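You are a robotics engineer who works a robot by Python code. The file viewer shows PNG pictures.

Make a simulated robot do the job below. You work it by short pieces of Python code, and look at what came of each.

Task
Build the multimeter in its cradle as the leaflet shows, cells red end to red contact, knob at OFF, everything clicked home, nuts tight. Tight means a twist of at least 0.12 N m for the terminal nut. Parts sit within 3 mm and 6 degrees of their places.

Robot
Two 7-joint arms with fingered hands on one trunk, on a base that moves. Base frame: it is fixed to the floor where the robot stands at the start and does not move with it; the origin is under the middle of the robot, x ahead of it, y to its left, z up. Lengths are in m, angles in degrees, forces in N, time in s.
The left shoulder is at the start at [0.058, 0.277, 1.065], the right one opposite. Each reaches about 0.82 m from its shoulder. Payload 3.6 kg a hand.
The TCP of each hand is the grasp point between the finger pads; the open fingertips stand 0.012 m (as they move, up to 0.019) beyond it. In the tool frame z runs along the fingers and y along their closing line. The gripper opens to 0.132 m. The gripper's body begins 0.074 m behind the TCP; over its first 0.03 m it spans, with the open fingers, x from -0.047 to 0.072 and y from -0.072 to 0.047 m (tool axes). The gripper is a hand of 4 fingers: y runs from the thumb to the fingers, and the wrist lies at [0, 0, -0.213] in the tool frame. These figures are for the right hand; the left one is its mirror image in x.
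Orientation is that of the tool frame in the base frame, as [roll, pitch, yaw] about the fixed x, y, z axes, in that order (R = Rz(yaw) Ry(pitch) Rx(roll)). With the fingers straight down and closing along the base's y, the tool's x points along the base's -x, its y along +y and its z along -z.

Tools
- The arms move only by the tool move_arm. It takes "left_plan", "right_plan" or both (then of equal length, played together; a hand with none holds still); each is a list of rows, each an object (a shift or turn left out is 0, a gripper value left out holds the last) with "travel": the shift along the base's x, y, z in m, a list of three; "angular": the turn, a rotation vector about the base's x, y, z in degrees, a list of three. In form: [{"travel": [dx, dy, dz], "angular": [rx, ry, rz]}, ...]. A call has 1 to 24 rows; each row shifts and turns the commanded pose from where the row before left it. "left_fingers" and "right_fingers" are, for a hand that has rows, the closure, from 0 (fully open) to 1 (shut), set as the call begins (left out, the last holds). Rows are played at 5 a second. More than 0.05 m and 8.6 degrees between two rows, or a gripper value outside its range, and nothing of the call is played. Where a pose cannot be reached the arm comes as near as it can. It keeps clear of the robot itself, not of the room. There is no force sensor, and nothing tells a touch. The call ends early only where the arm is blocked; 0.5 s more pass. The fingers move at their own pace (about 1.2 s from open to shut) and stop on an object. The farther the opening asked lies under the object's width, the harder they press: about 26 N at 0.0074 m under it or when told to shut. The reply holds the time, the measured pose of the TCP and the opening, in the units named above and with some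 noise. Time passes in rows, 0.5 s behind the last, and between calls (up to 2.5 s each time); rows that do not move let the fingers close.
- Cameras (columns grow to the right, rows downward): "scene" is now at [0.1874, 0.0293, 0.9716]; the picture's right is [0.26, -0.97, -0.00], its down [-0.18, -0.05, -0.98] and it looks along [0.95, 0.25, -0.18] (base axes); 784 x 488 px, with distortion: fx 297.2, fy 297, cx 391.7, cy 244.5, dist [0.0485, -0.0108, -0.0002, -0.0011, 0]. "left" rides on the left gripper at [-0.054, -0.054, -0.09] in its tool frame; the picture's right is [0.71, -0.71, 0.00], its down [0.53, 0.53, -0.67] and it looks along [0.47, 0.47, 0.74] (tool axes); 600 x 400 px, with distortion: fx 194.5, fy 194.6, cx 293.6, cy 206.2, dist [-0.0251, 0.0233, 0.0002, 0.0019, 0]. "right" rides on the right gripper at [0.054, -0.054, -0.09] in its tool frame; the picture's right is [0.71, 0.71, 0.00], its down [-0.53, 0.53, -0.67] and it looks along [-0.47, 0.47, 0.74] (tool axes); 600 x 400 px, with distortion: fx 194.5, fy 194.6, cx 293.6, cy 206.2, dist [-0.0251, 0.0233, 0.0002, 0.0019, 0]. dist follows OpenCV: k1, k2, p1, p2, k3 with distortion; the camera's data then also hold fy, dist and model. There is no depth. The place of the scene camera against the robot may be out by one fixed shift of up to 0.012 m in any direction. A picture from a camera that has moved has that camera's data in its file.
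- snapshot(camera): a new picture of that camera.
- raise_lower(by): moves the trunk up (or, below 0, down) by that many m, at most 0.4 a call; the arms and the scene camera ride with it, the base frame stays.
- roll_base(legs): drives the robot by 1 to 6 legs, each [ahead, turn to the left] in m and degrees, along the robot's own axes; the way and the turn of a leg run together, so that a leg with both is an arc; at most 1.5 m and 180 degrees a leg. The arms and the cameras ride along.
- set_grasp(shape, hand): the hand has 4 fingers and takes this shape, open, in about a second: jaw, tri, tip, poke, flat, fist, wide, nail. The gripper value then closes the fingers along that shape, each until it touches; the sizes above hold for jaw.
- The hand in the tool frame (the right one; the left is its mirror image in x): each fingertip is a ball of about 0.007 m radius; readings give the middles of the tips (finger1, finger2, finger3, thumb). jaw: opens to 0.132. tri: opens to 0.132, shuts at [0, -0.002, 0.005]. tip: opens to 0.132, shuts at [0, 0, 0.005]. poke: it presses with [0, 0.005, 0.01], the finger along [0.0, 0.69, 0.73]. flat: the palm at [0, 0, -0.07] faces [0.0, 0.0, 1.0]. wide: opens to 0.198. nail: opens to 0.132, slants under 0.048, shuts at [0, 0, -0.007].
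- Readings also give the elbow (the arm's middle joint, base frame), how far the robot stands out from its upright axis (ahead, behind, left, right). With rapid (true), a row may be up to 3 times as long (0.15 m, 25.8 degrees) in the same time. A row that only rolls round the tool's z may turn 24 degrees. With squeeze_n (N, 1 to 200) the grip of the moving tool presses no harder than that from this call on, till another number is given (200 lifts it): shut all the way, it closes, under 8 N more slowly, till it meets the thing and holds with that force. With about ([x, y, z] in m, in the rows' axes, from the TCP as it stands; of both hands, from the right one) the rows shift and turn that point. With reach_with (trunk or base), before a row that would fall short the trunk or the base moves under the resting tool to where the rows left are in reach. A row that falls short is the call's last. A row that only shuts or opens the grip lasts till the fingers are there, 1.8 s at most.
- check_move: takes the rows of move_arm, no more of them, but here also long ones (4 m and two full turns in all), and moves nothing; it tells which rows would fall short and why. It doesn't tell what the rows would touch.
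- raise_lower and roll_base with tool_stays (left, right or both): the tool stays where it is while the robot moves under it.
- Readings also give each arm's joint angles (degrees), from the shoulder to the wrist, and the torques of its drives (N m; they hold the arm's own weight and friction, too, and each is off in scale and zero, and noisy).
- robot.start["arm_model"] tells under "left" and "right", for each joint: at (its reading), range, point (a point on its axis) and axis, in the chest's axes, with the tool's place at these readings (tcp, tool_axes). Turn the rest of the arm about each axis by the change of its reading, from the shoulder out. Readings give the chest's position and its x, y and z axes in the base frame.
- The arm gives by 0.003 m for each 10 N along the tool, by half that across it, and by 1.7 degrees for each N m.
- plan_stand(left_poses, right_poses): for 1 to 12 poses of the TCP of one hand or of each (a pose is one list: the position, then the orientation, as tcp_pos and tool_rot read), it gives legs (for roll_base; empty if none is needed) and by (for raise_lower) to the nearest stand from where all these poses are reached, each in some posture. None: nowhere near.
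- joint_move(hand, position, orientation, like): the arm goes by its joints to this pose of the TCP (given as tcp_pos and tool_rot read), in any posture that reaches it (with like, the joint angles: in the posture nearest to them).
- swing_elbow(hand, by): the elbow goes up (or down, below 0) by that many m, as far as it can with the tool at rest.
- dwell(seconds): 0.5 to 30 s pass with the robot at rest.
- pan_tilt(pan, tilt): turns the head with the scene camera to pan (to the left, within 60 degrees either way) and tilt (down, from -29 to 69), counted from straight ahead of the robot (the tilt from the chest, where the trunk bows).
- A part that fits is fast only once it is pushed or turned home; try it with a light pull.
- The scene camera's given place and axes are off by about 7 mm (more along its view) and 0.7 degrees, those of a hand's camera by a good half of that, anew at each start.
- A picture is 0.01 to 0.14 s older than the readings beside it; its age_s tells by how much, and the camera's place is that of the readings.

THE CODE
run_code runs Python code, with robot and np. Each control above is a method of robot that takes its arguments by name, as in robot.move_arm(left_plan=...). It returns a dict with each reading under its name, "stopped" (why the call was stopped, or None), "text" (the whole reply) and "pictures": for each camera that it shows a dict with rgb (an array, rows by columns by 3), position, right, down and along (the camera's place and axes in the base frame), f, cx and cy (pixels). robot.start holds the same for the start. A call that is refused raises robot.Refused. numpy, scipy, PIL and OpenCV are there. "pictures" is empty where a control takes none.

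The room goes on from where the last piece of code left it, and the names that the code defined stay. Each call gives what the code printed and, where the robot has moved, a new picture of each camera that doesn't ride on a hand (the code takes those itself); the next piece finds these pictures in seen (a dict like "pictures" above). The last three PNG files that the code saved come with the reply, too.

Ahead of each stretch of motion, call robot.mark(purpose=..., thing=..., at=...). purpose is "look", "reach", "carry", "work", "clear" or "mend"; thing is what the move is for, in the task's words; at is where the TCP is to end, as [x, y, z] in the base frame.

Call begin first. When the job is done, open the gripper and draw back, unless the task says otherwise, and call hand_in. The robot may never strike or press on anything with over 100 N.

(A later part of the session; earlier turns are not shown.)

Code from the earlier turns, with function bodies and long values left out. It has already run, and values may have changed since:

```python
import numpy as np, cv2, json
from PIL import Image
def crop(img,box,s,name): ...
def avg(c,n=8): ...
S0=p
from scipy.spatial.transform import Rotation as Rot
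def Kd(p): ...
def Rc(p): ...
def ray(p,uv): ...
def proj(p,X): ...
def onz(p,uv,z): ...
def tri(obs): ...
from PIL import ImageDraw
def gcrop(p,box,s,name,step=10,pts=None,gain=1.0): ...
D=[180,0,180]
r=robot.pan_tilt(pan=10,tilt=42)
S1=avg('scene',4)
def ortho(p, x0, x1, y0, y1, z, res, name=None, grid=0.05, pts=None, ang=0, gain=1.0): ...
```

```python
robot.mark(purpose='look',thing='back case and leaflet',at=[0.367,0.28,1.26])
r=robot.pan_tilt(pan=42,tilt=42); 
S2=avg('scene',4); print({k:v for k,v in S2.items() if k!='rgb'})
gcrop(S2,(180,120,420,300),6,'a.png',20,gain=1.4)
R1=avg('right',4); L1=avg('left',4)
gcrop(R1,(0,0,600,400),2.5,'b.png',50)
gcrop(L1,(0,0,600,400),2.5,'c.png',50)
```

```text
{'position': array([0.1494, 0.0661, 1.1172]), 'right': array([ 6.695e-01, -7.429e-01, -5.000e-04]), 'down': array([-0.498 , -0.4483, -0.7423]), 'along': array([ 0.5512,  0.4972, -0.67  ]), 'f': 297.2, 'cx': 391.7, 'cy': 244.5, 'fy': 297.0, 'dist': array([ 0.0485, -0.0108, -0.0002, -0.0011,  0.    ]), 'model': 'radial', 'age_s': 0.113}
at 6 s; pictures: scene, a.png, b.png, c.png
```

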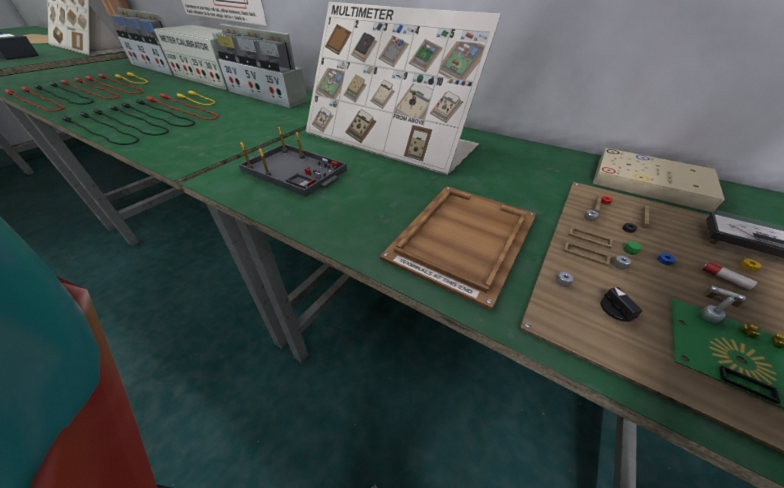

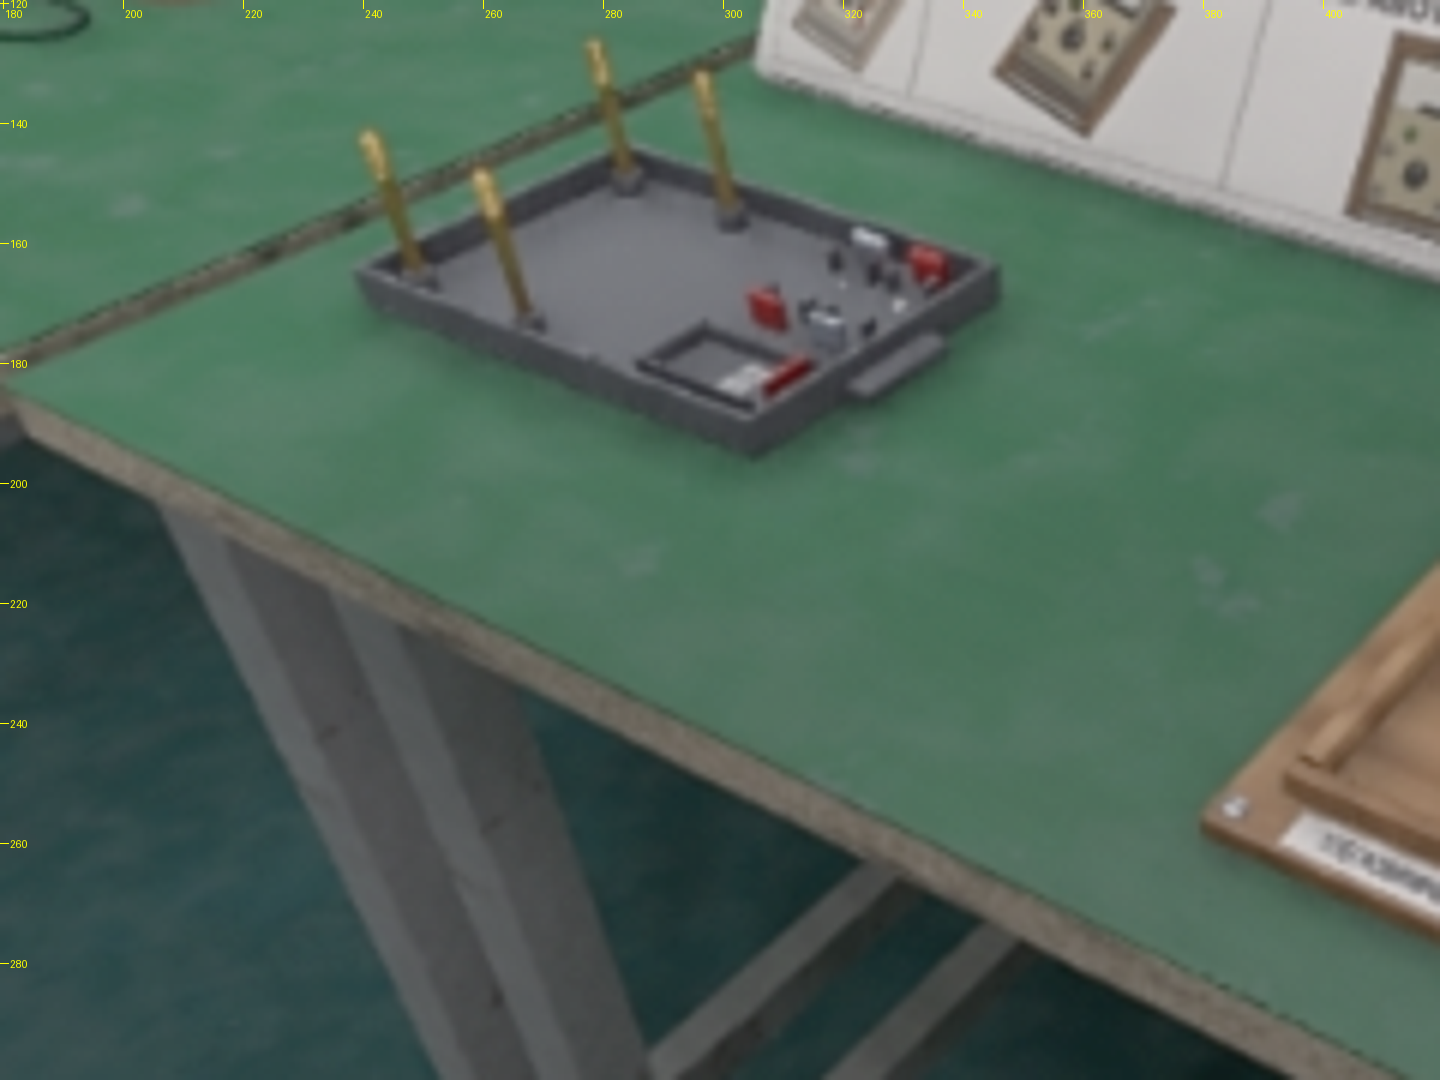

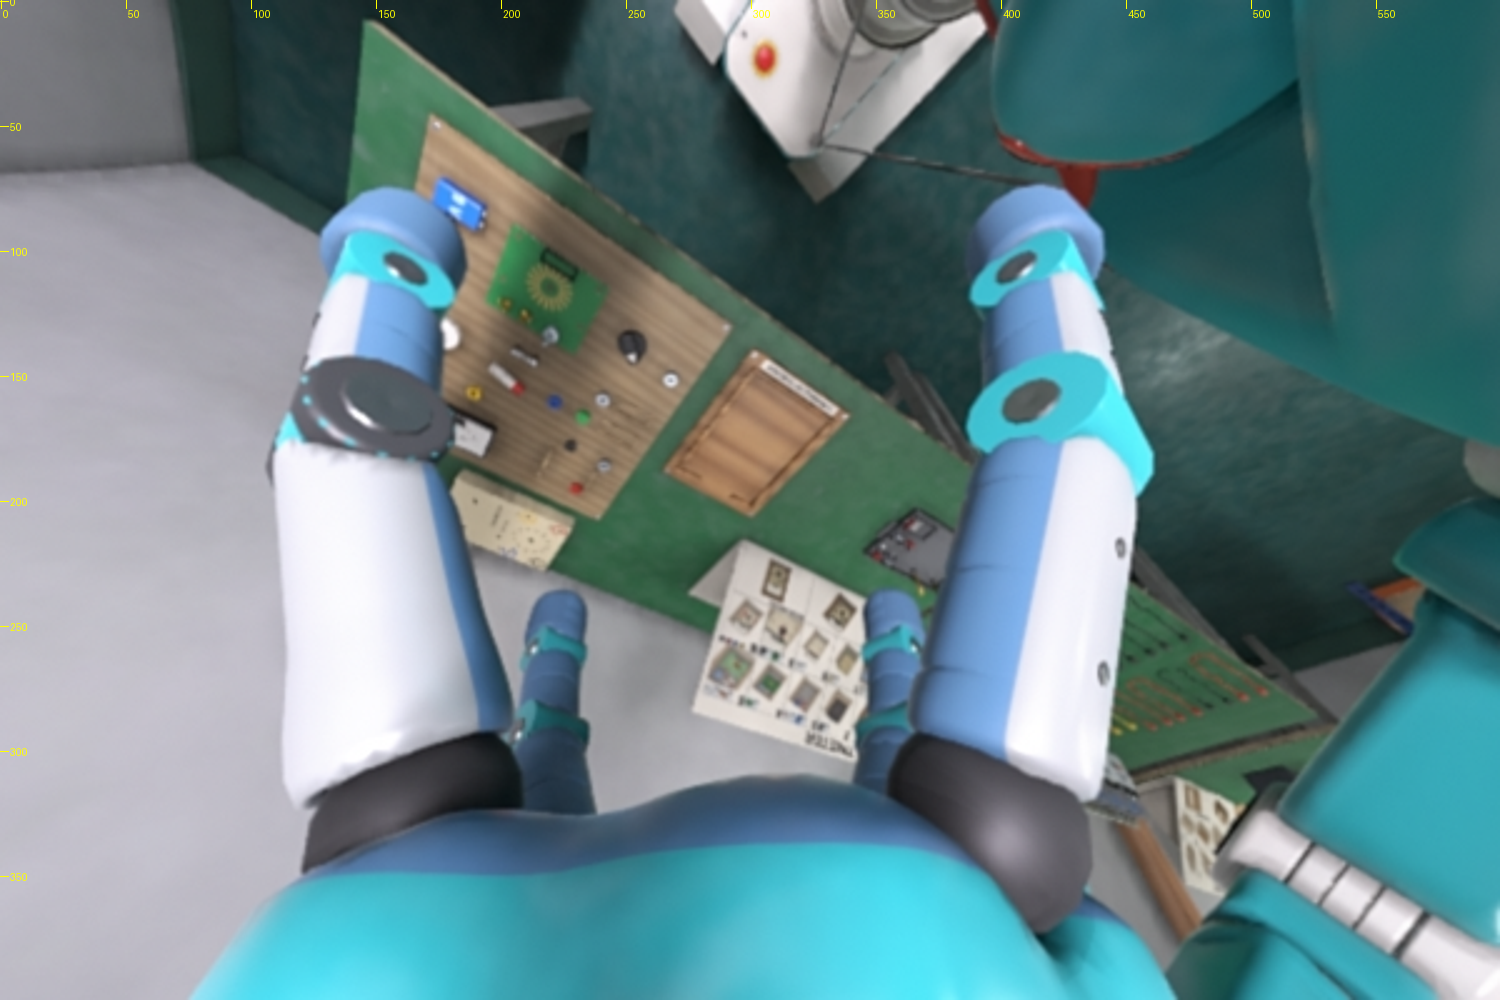

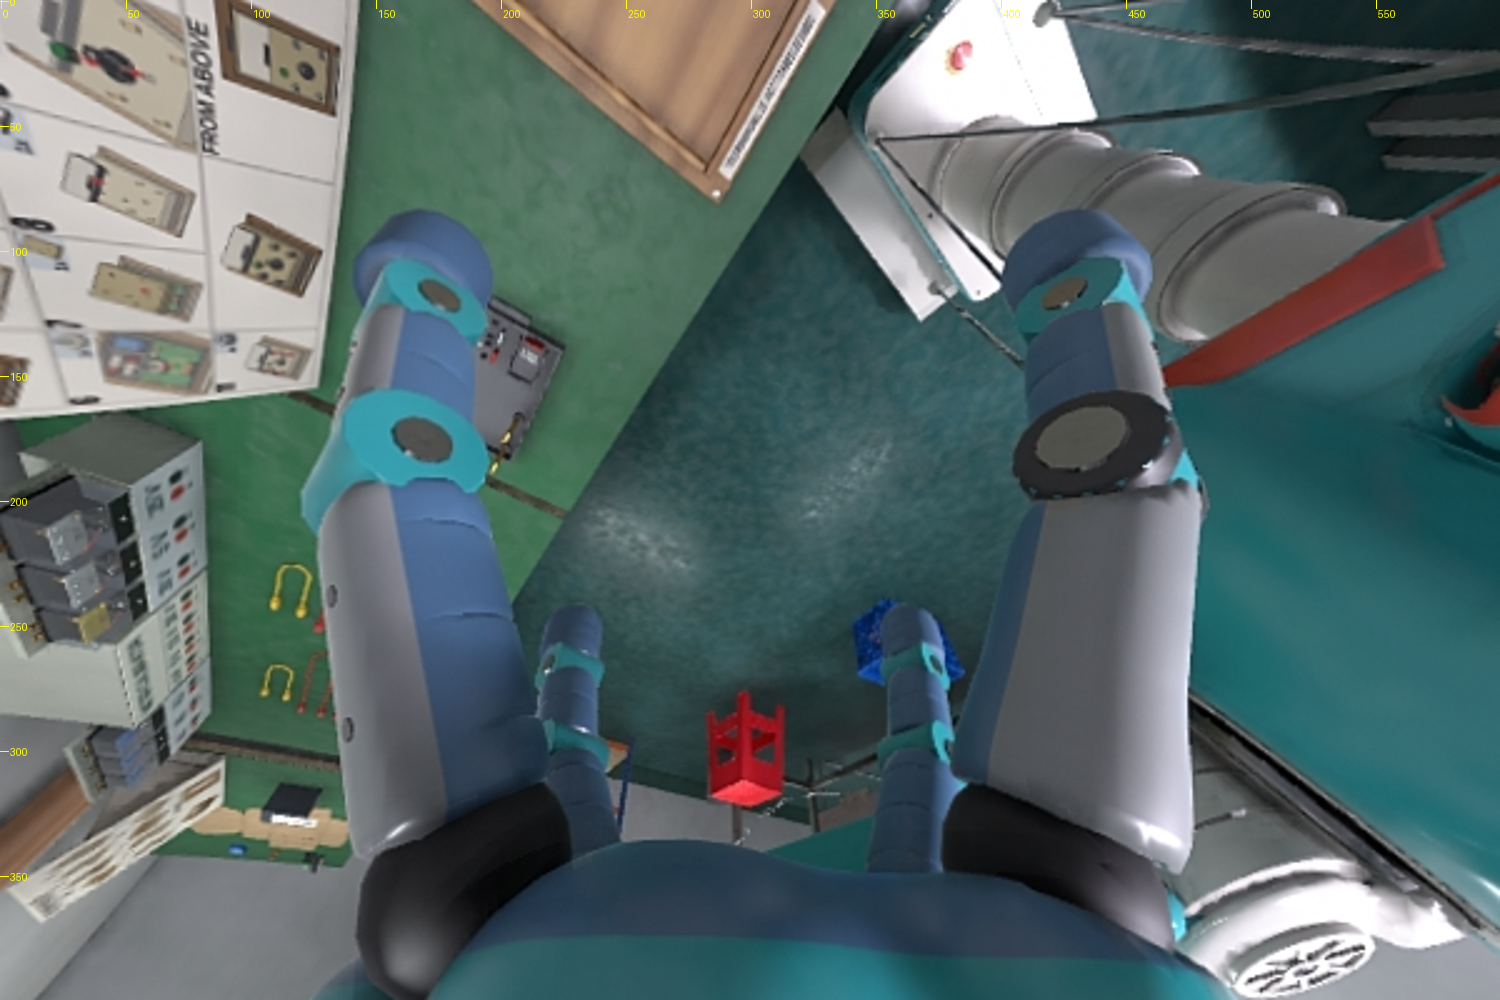

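```python
TH=9.3
def T2B(p):
    c,s=np.cos(np.radians(TH)),np.sin(np.radians(TH)); p=np.array(p,float)
    q=p.copy(); q[...,0]=c*p[...,0]-s*p[...,1]; q[...,1]=s*p[...,0]+c*p[...,1]; return q
def B2T(p):
    c,s=np.cos(np.radians(TH)),np.sin(np.radians(TH)); p=np.array(p,float)
    q=p.copy(); q[...,0]=c*p[...,0]+s*p[...,1]; q[...,1]=-s*p[...,0]+c*p[...,1]; return q
np.set_printoptions(precision=4,suppress=True,linewidth=160)
for uv in [(94,63),(91,5),(135,88)]: print('floor R1',uv,B2T(onz(R1,uv,0)))
for uv in [(735,480),(628,340)]: print('floor S1',uv,B2T(onz(S1,uv,0)))
for uv in [(326,80),(285,25),(316,66),(390,10)]: print('base R1',uv,[onz(R1,uv,z) for z in (0.1,0.25)])
gcrop(S1,(370,110,660,310),5.5,'a.png',20)
gcrop(S2,(510,135,784,420),5,'b.png',20)
gcrop(S0,(390,235,784,430),4,'c.png',20)
```

```text
floor R1 (94, 63) [ 1.0292 -0.9875  0.    ]
floor R1 (91, 5) [ 0.7557 -0.9875  0.    ]
floor R1 (135, 88) [ 1.0296 -0.7874  0.    ]
floor S1 (735, 480) [ 0.3994 -1.0088  0.    ]
floor S1 (628, 340) [ 0.8437 -0.9624  0.    ]
base R1 (326, 80) [array([0.2471, 0.198 , 0.1   ]), array([0.2459, 0.1667, 0.25  ])]
base R1 (285, 25) [array([ 0.2475, -0.1308,  0.1   ]), array([ 0.2462, -0.125 ,  0.25  ])]
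base R1 (316, 66) [array([0.2451, 0.106 , 0.1   ]), array([0.244 , 0.0851, 0.25  ])]
base R1 (390, 10) [array([-0.1426,  0.1936,  0.1   ]), array([-0.0999,  0.1628,  0.25  ])]
at 6 s; pictures: a.png, b.png, c.png
```

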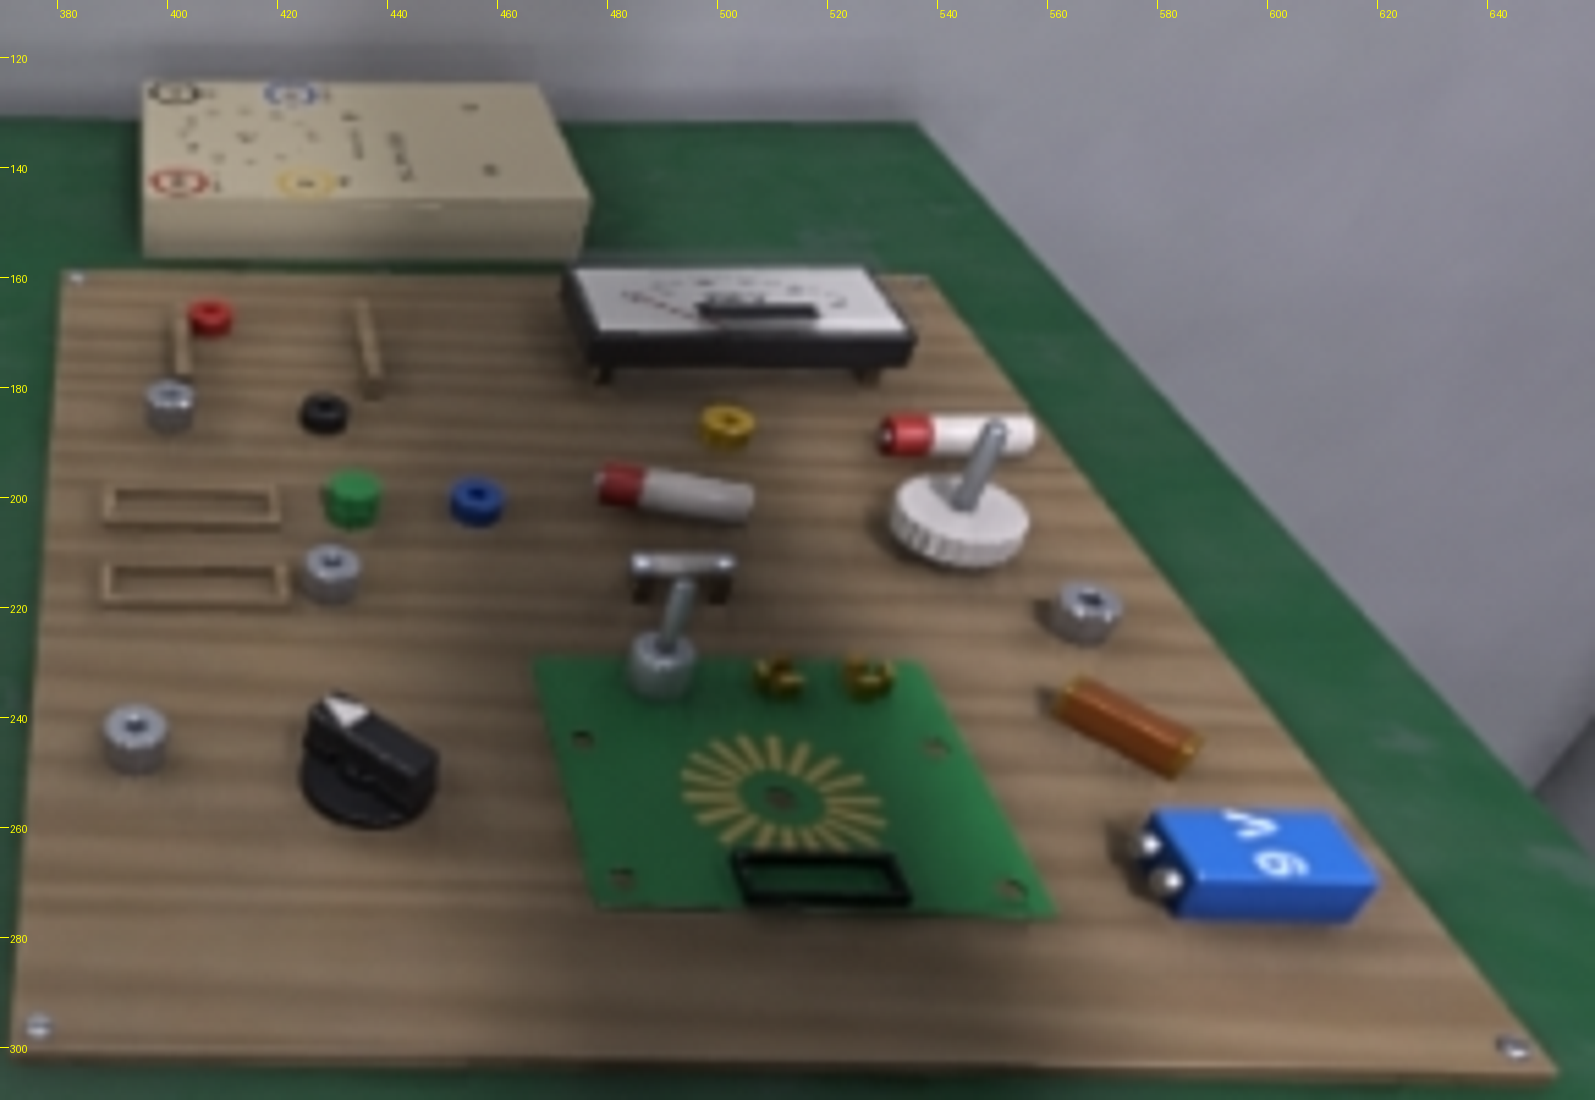

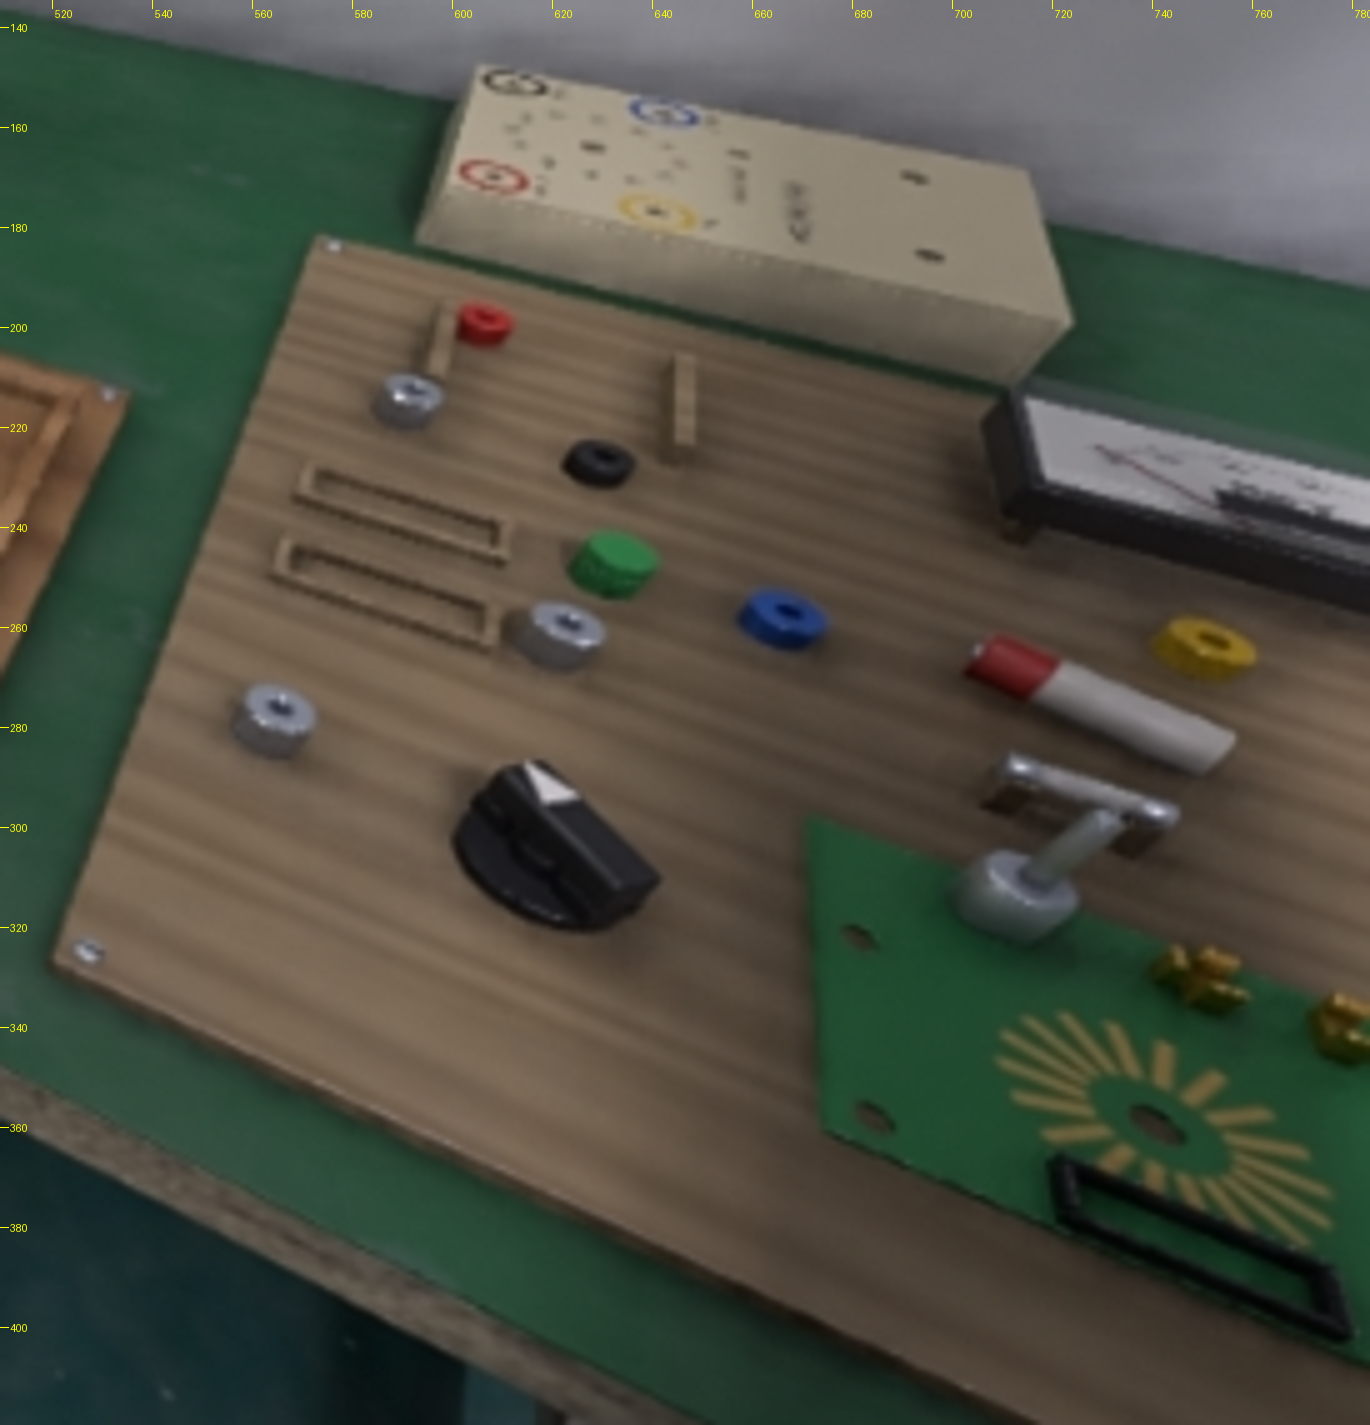

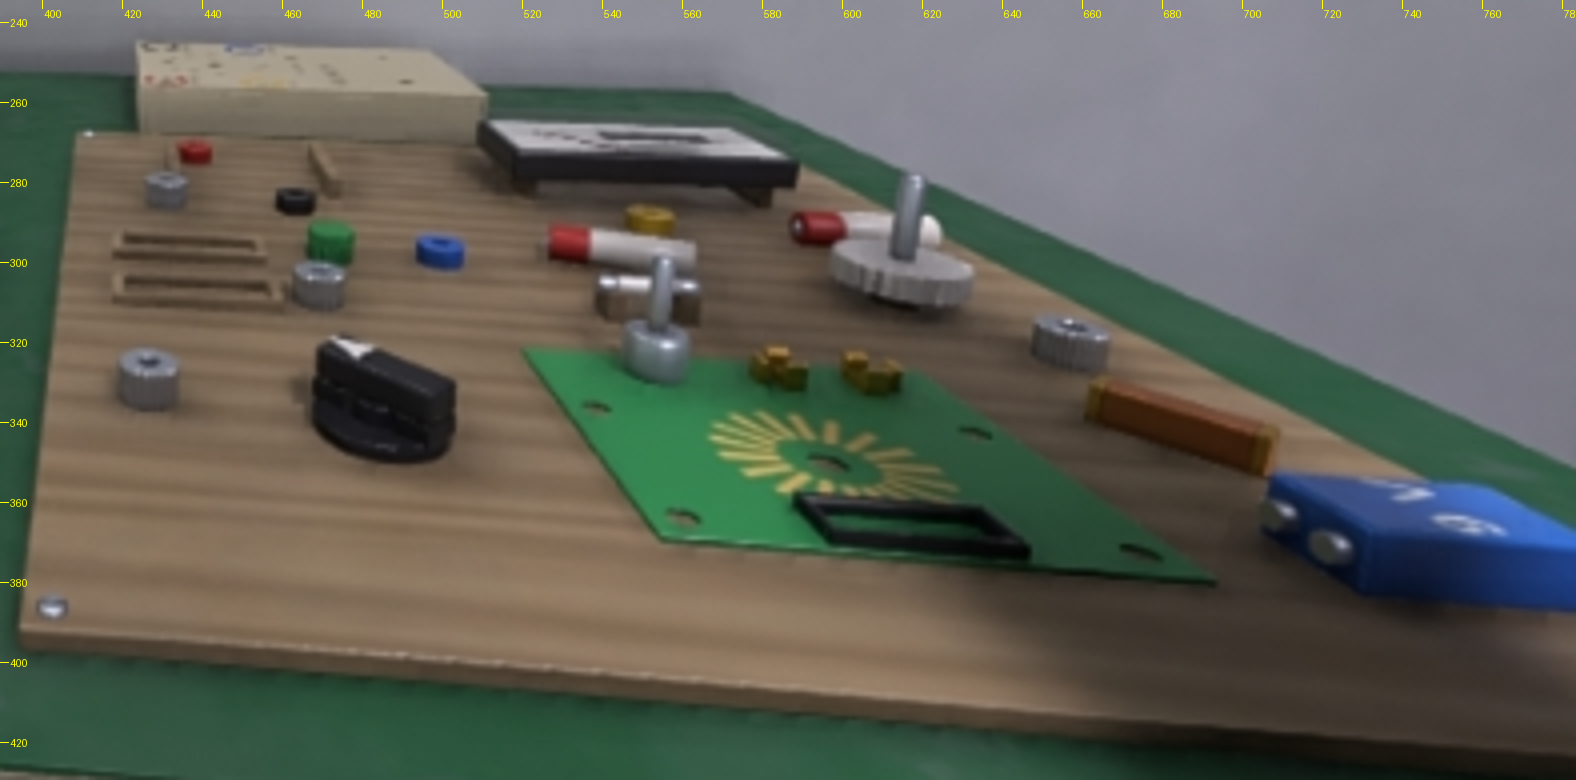

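```python
from scipy.optimize import least_squares
AM=robot.start['arm_model']
def fk(h,q,pts=False):
    m=AM[h]; R=np.eye(3); t=np.zeros(3); P=[]
    for i in range(7):
        a=np.array(m['axis'][i]);a=a/np.linalg.norm(a);p=np.array(m['point'][i])
        P.append(R@p+t)
        th=np.radians(q[i]-m['at'][i]); K=np.array([[0,-a[2],a[1]],[a[2],0,-a[0]],[-a[1],a[0],0]])
        Ri=np.eye(3)+np.sin(th)*K+(1-np.cos(th))*K@K
        t=R@(p-Ri@p)+t; R=R@Ri
    out=(R@np.array(m['tcp'])+t, R@np.array(m['tool_axes']).T)
    return out+(np.array(P),) if pts else out
r=robot.snapshot(camera='left'); print([k for k in r])
st=robot.start
for h in('left','right'):
    p,R=fk(h,[86.1,71.5,-43.6,111.2,-65.3,115.0,-23.3] if h=='left' else [111.9,29.6,-45.9,95.7,119.8,-115.0,12.9])
    C=np.array([[1.0,0.0,-0.0076],[0,1,0],[0.0076,0,1.0]]).T
    print(h,C@p+[0.0015,0.0007,1.2484],Rot.from_matrix(C@R).as_euler('xyz',degrees=True))
    P=fk(h,AM[h]['at'],True)[2]; print(np.linalg.norm(np.diff(P,axis=0),axis=1), np.linalg.norm(P[3]-P[1]),np.linalg.norm(P[5]-P[3]))
    # max reach for straight arm
    for dz in (0,-0.1,-0.2):
        best=[]
        for az in (-50,-25,0,25,50):
            d=np.array([np.cos(np.radians(az)),np.sin(np.radians(az)),0]); s=np.array([0.04,0.277*(1 if h=='left' else -1),0.02])
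            lo,hi=np.array(AM[h]['range']).T
            tgt=s+d*0.9+[0,0,dz*1.5]
            f=lambda q:np.r_[fk(h,q,True)[2][5]-tgt,1e-4*(q-AM[h]['at'])*0.1]
            q=least_squares(f,np.clip(AM[h]['at'],lo+1,hi-1),bounds=(lo,hi)).x
            w=fk(h,q,True)[2][5]-s; best.append((az,round(np.hypot(*w[:2]),3),round(w[2],3)))
        print(best)
```

```text
['stopped', 'text', 'taken', 'pictures']
left [0.3659 0.2817 1.2648] [-179.9175   -0.0913 -179.9898]
[0.068  0.0935 0.2204 0.0967 0.1958 0.055 ] 0.31340743450020453 0.28952514571276877
[(-50, np.float64(0.603), np.float64(0.004)), (-25, np.float64(0.602), np.float64(0.001)), (0, np.float64(0.602), np.float64(0.0)), (25, np.float64(0.602), np.float64(-0.001)), (50, np.float64(0.603), np.float64(-0.002))]
[(-50, np.float64(0.594), np.float64(-0.094)), (-25, np.float64(0.594), np.float64(-0.099)), (0, np.float64(0.594), np.float64(-0.1)), (25, np.float64(0.594), np.float64(-0.101)), (50, np.float64(0.595), np.float64(-0.102))]
[(-50, np.float64(0.57), np.float64(-0.189)), (-25, np.float64(0.571), np.float64(-0.192)), (0, np.float64(0.571), np.float64(-0.192)), (25, np.float64(0.572), np.float64(-0.194)), (50, np.float64(0.573), np.float64(-0.195))]
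right [ 0.287  -0.0246  1.338 ] [ 179.9943   -0.0478 -179.9355]
[0.0681 0.0936 0.2203 0.0967 0.1958 0.055 ] 0.31332272499772507 0.2895223134751448
[(-50, np.float64(0.603), np.float64(-0.002)), (-25, np.float64(0.602), np.float64(-0.001)), (0, np.float64(0.602), np.float64(0.0)), (25, np.float64(0.602), np.float64(0.001)), (50, np.float64(0.603), np.float64(0.004))]
[(-50, np.float64(0.595), np.float64(-0.102)), (-25, np.float64(0.594), np.float64(-0.101)), (0, np.float64(0.594), np.float64(-0.1)), (25, np.float64(0.594), np.float64(-0.099)), (50, np.float64(0.594), np.float64(-0.094))]
[(-50, np.float64(0.573), np.float64(-0.195)), (-25, np.float64(0.572), np.float64(-0.194)), (0, np.float64(0.571), np.float64(-0.192)), (25, np.float64(0.571), np.float64(-0.192)), (50, np.float64(0.57), np.float64(-0.189))]
at 6 s; pictures: none, as the robot has not moved
```

```python
def Rdown(yaw):  # tool rot [180,0,yaw]
    return Rot.from_euler('xyz',[180,0,yaw],degrees=True).as_matrix()
def chestT(bu,bv,hd,rise):
    pit=np.interp(rise,[0,0.2],[4.52,0.435]); dx=np.interp(rise,[0,0.2],[0.018,0.002])
    Rz=Rot.from_euler('z',hd,degrees=True).as_matrix()
    return np.array([bu,bv,1.0483+rise])+Rz@[dx,0,0], Rz@Rot.from_euler('y',pit,degrees=True).as_matrix()
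def ik(h,pc,Rc_,q0,w=0.002):
    lo,hi=np.array(AM[h]['range']).T
    def f(q):
        p,R=fk(h,q); return np.r_[(p-pc)*1000,Rot.from_matrix(R@Rc_.T).as_rotvec()*200,w*(q-q0)]
    s=least_squares(f,np.clip(q0,lo+.5,hi-.5),bounds=(lo,hi),max_nfev=60)
    return s.x,np.linalg.norm(s.fun[:6])
TG={'9V':(0.465,-0.295,0.815),'cell1':(0.64,-0.19,.815),'cell2':(0.665,-0.30,.815),'pcb':(0.505,-0.187,.815),'shunt':(0.52,-0.285,.815),'cover':(0.88,-0.10,.825),'meter':(0.74,-0.235,.82),'knob':(0.5,-0.073,.82),'red':(0.765,-0.04,.815),'nutA':(0.514,-0.01,.815),'postNL':(0.47,0.19,.85),'postNLup':(0.47,0.19,.92),'postNR':(0.47,0.095,.85),'cellsl':(0.62,0.165,.82),'cellup':(0.62,0.165,.92)}
def test(bu,bv,hd,rise,h='right',T=TG,yaw=180):
    c,C=chestT(bu,bv,hd,rise); print('stand',bu,bv,hd,rise)
    for k,p in T.items():
        q,e=ik(h,C.T@(np.array(p)-c),C.T@Rdown(yaw),np.array([70,30,-45,80,100,-80,0.]) if h=='right' else np.array([60,50,-45,90,-70,80,-20.]))
        el=C@fk(h,q,True)[2][3]+c
        print(f'  {k:9s} err {e:5.1f}',q.round(0),'elbow',el.round(2))
test(0.17,0.05,25,0.15)
test(0.17,0.05,25,0.15,'left',{'case':(0.555,0.54,0.815),'caseup':(0.555,0.54,0.95),'cradle':(0.545,0.143,0.82)})
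```

```text
stand 0.17 0.05 25 0.15
  9V        err   0.0 [ 17. 106. -83. 143.  35. -40.   4.] elbow [ 0.46 -0.46  1.26]
  cell1     err   0.0 [ 26.  81. -54. 117.  69. -67. -21.] elbow [ 0.52 -0.42  1.15]
  cell2     err   0.0 [ 21.  94. -57. 108.  82. -53. -41.] elbow [ 0.49 -0.45  1.21]
  pcb       err   0.0 [ 21.  86. -65. 141.  49. -66.   4.] elbow [ 0.5  -0.44  1.16]
  shunt     err   0.0 [ 23. 104. -78. 136.  52. -42.  -8.] elbow [ 0.47 -0.46  1.25]
  cover     err   0.0 [ 61.  44. -63.  39.  81. -75. -60.] elbow [ 0.63 -0.21  1.12]
  meter     err   0.0 [ 31.  78. -51.  94.  79. -68. -43.] elbow [ 0.54 -0.41  1.14]
  knob      err   0.0 [ 34.  62. -68. 138.  51. -86.  16.] elbow [ 0.56 -0.35  1.07]
  red       err   0.0 [ 54.  53. -65.  80.  74. -75. -28.] elbow [ 0.61 -0.27  1.11]
  nutA      err   0.0 [ 43.  51. -71. 128.  54. -87.  18.] elbow [ 0.58 -0.29  1.06]
  postNL    err   0.0 [ 64.  17. -75. 101.  64. -91.  29.] elbow [ 0.59 -0.07  1.07]
  postNLup  err   0.0 [ 73.  19. -72. 106.  73. -94.  33.] elbow [ 0.6  -0.07  1.12]
  postNR    err   0.0 [ 57.  31. -75. 121.  60. -94.  32.] elbow [ 0.6  -0.16  1.06]
  cellsl    err   0.0 [ 61.  25. -69.  83.  65. -85.   2.] elbow [ 0.6  -0.12  1.07]
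  cellup    err   0.0 [ 72.  31. -68.  91.  76. -90.   7.] elbow [ 0.63 -0.12  1.14]
stand 0.17 0.05 25 0.15
  case      err   0.0 [  64.   41.  -72.   62. -101.   74.  -81.] elbow [0.28 0.55 1.11]
  caseup    err   0.0 [ 73.  50. -67.  74. -95.  87. -77.] elbow [0.27 0.58 1.18]
  cradle    err   0.0 [  73.    3.  -82.   73. -109.   79.  -30.] elbow [0.38 0.37 1.1 ]
at 6 s; pictures: none, as the robot has not moved
```

```python
robot.mark(purpose='reach',thing='back case',at=[0.294,0.523,1.264])
r=robot.roll_base(legs=[[0.05,34.3],[0.123,0]]); print(r['text'])
S3=avg('scene',4); R3=avg('right',4); L3=avg('left',4)
print({k:v for k,v in S3.items() if k!='rgb'})
gcrop(S3,(0,0,784,488),2,'a.png',50)
gcrop(L3,(0,0,600,400),2,'b.png',50)
gcrop(R3,(0,0,600,400),2,'c.png',50)
```

```text
t: 9.3
left_tcp_pos: [0.2995, 0.5083, 1.264]
left_tool_rot: [-180.0, -0.1, -145.3]
left_opening: 0.132
left_shape: jaw
left_fingertips: [[-0.0726, -0.0004, 0.0048], [-0.0001, 0.0724, 0.005], [0.0736, 0.0007, 0.0047], [0.0002, -0.0729, 0.0056]]
left_joint angles: [86.2, 71.5, -43.6, 111.2, -65.3, 115.1, -23.3]
left_joint torques: [10.13, 2.87, 4.04, -0.39, -0.23, 0.02, -0.08]
left_elbow: [0.069, 0.6253, 1.3453]
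right_tcp_pos: [0.409, 0.2121, 1.3363]
right_tool_rot: [180.0, -0.1, -145.2]
right_opening: 0.1319
right_shape: jaw
right_fingertips: [[0.0721, 0.0002, 0.0054], [0.0007, 0.0718, 0.0051], [-0.0718, 0.0, 0.0047], [-0.0003, -0.0727, 0.0052]]
right_joint angles: [112.0, 29.5, -45.8, 95.5, 119.9, -115.1, 12.9]
right_joint torques: [9.43, 5.13, 5.56, -0.86, -0.15, 0.26, 0.28]
right_elbow: [0.5805, 0.0209, 1.415]
trunk travel left (down, up): [-0.525, 0.151]
robot x, y, heading: [0.1582, 0.0682, 34.6]
stands out: [0.448, 0.26, 0.577, 0.352]
chest position: [0.1589, 0.0691, 1.2474]
chest axes: [[0.8218, 0.5698, -0.0068], [-0.5698, 0.8218, -0.0001], [0.0055, 0.0039, 1.0]]
head pan, tilt: [42.0, 42.0]
{'position': array([0.2423, 0.2077, 1.1173]), 'right': array([ 0.9735, -0.2289, -0.0001]), 'down': array([-0.1533, -0.6519, -0.7426]), 'along': array([ 0.1699,  0.7229, -0.6697]), 'f': 297.2, 'cx': 391.7, 'cy': 244.5, 'fy': 297.0, 'dist': array([ 0.0485, -0.0108, -0.0002, -0.0011,  0.    ]), 'model': 'radial', 'age_s': 0.124}
at 9 s; pictures: scene, a.png, b.png, c.png
```

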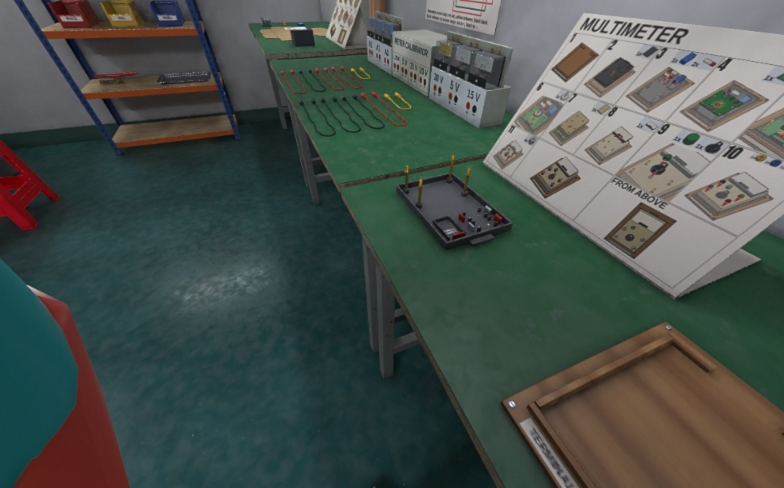

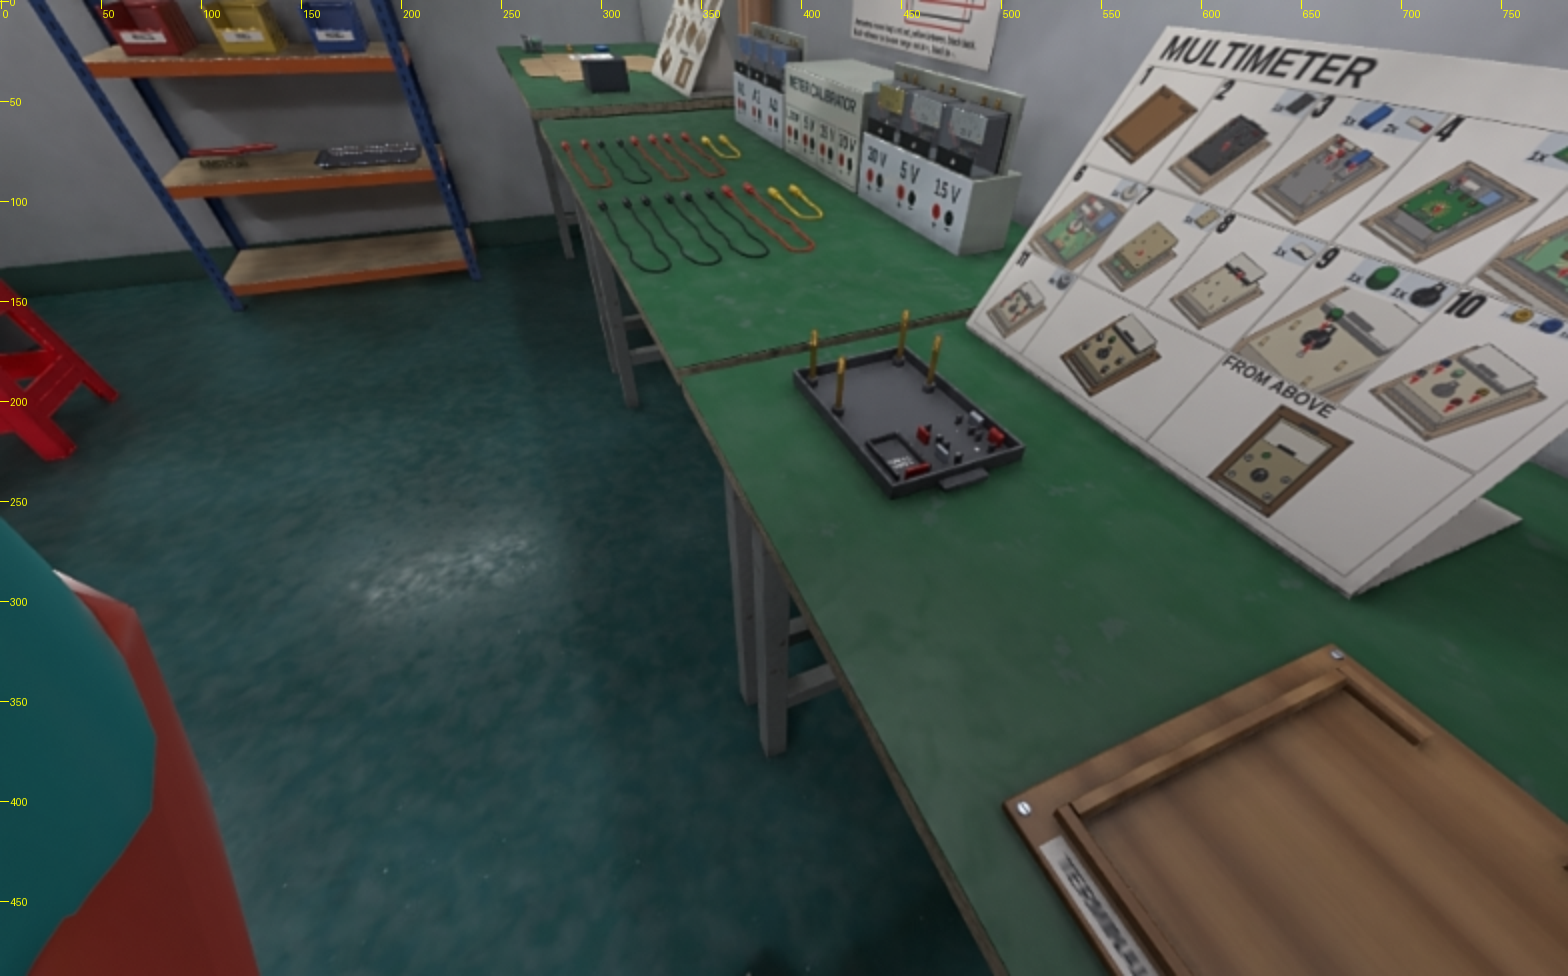

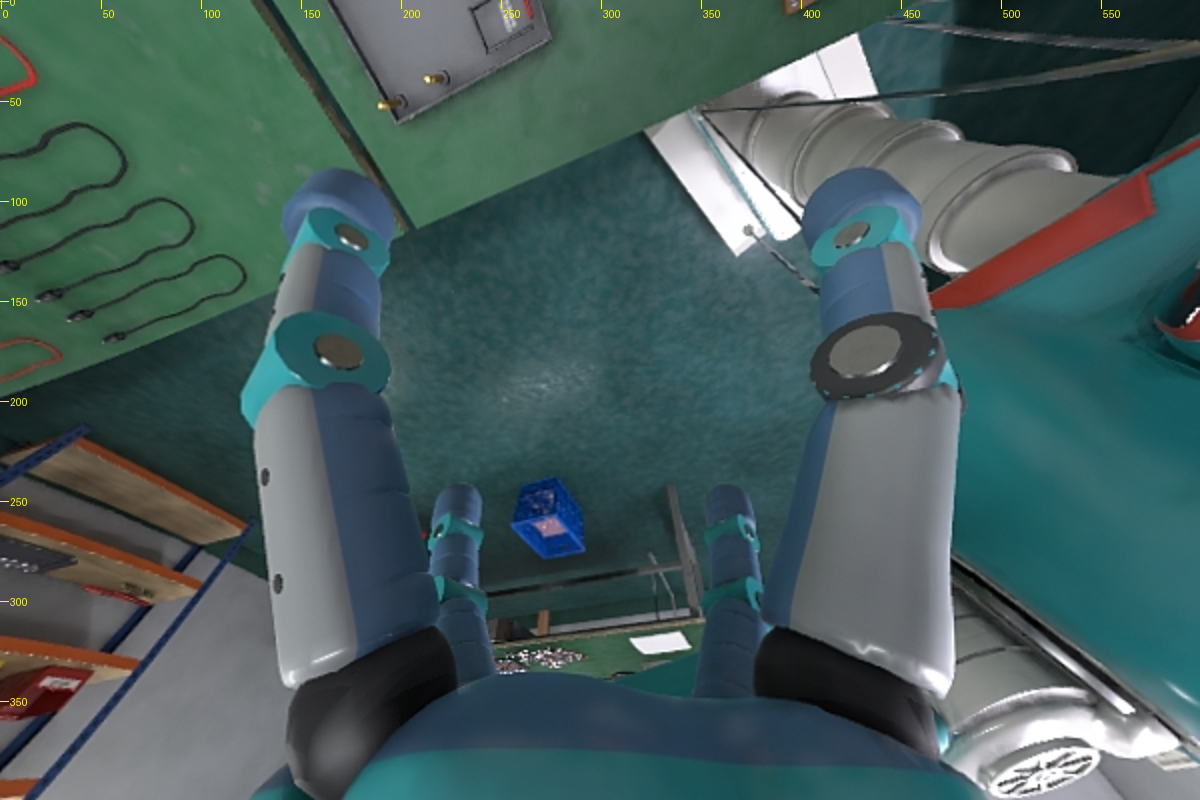

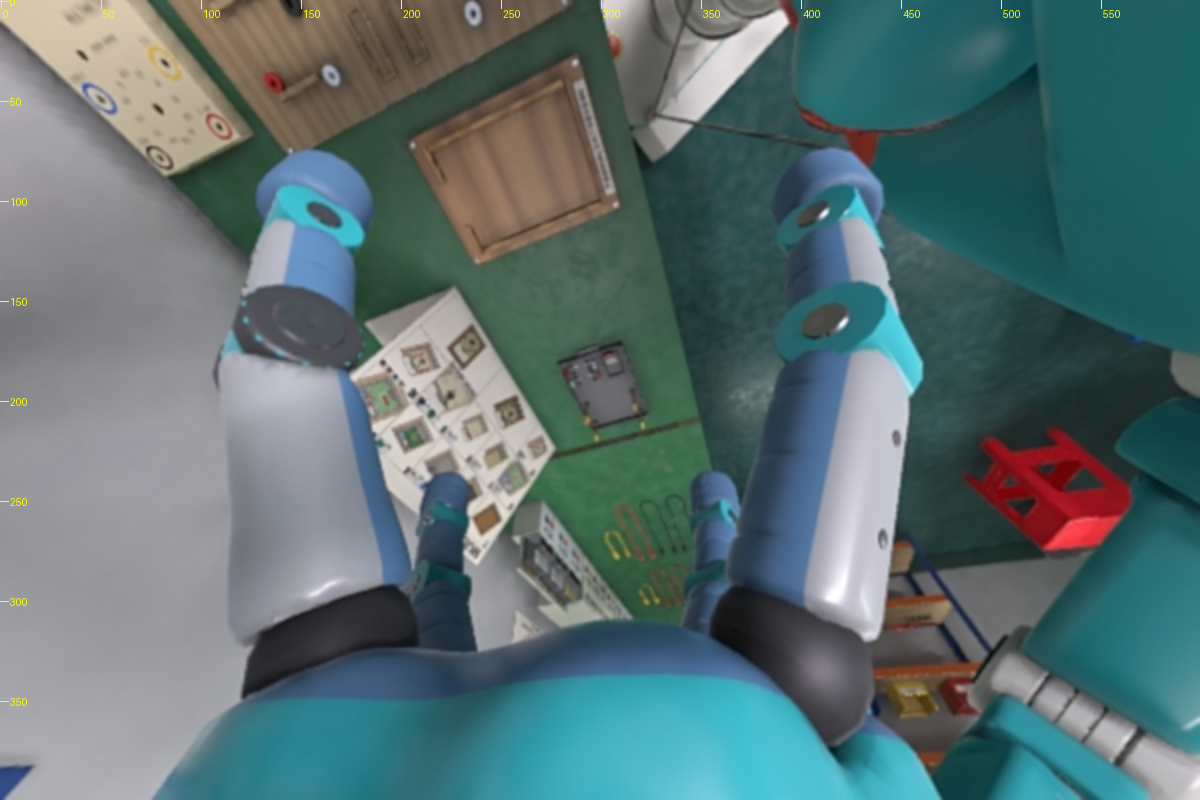

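```python
robot.mark(purpose='look',thing='cradle and parts',at=[0.2995,0.5083,1.264])
r=robot.pan_tilt(pan=-32,tilt=46)
S4=avg('scene',4)
print({k:v for k,v in S4.items() if k!='rgb'})
gcrop(S4,(0,0,784,488),2,'a.png',50)
gcrop(S3,(385,145,525,255),11,'b.png',10,gain=1.5)
crop(S3['rgb'],(480,10,784,300),5,'c.png')
```

```text
{'position': array([0.3146, 0.1166, 1.1103]), 'right': array([ 0.0484, -0.9988,  0.0004]), 'down': array([-0.7198, -0.0352, -0.6933]), 'along': array([ 0.6925,  0.0332, -0.7207]), 'f': 297.2, 'cx': 391.7, 'cy': 244.5, 'fy': 297.0, 'dist': array([ 0.0485, -0.0108, -0.0002, -0.0011,  0.    ]), 'model': 'radial', 'age_s': 0.121}
at 11 s; pictures: scene, a.png, b.png, c.png
```

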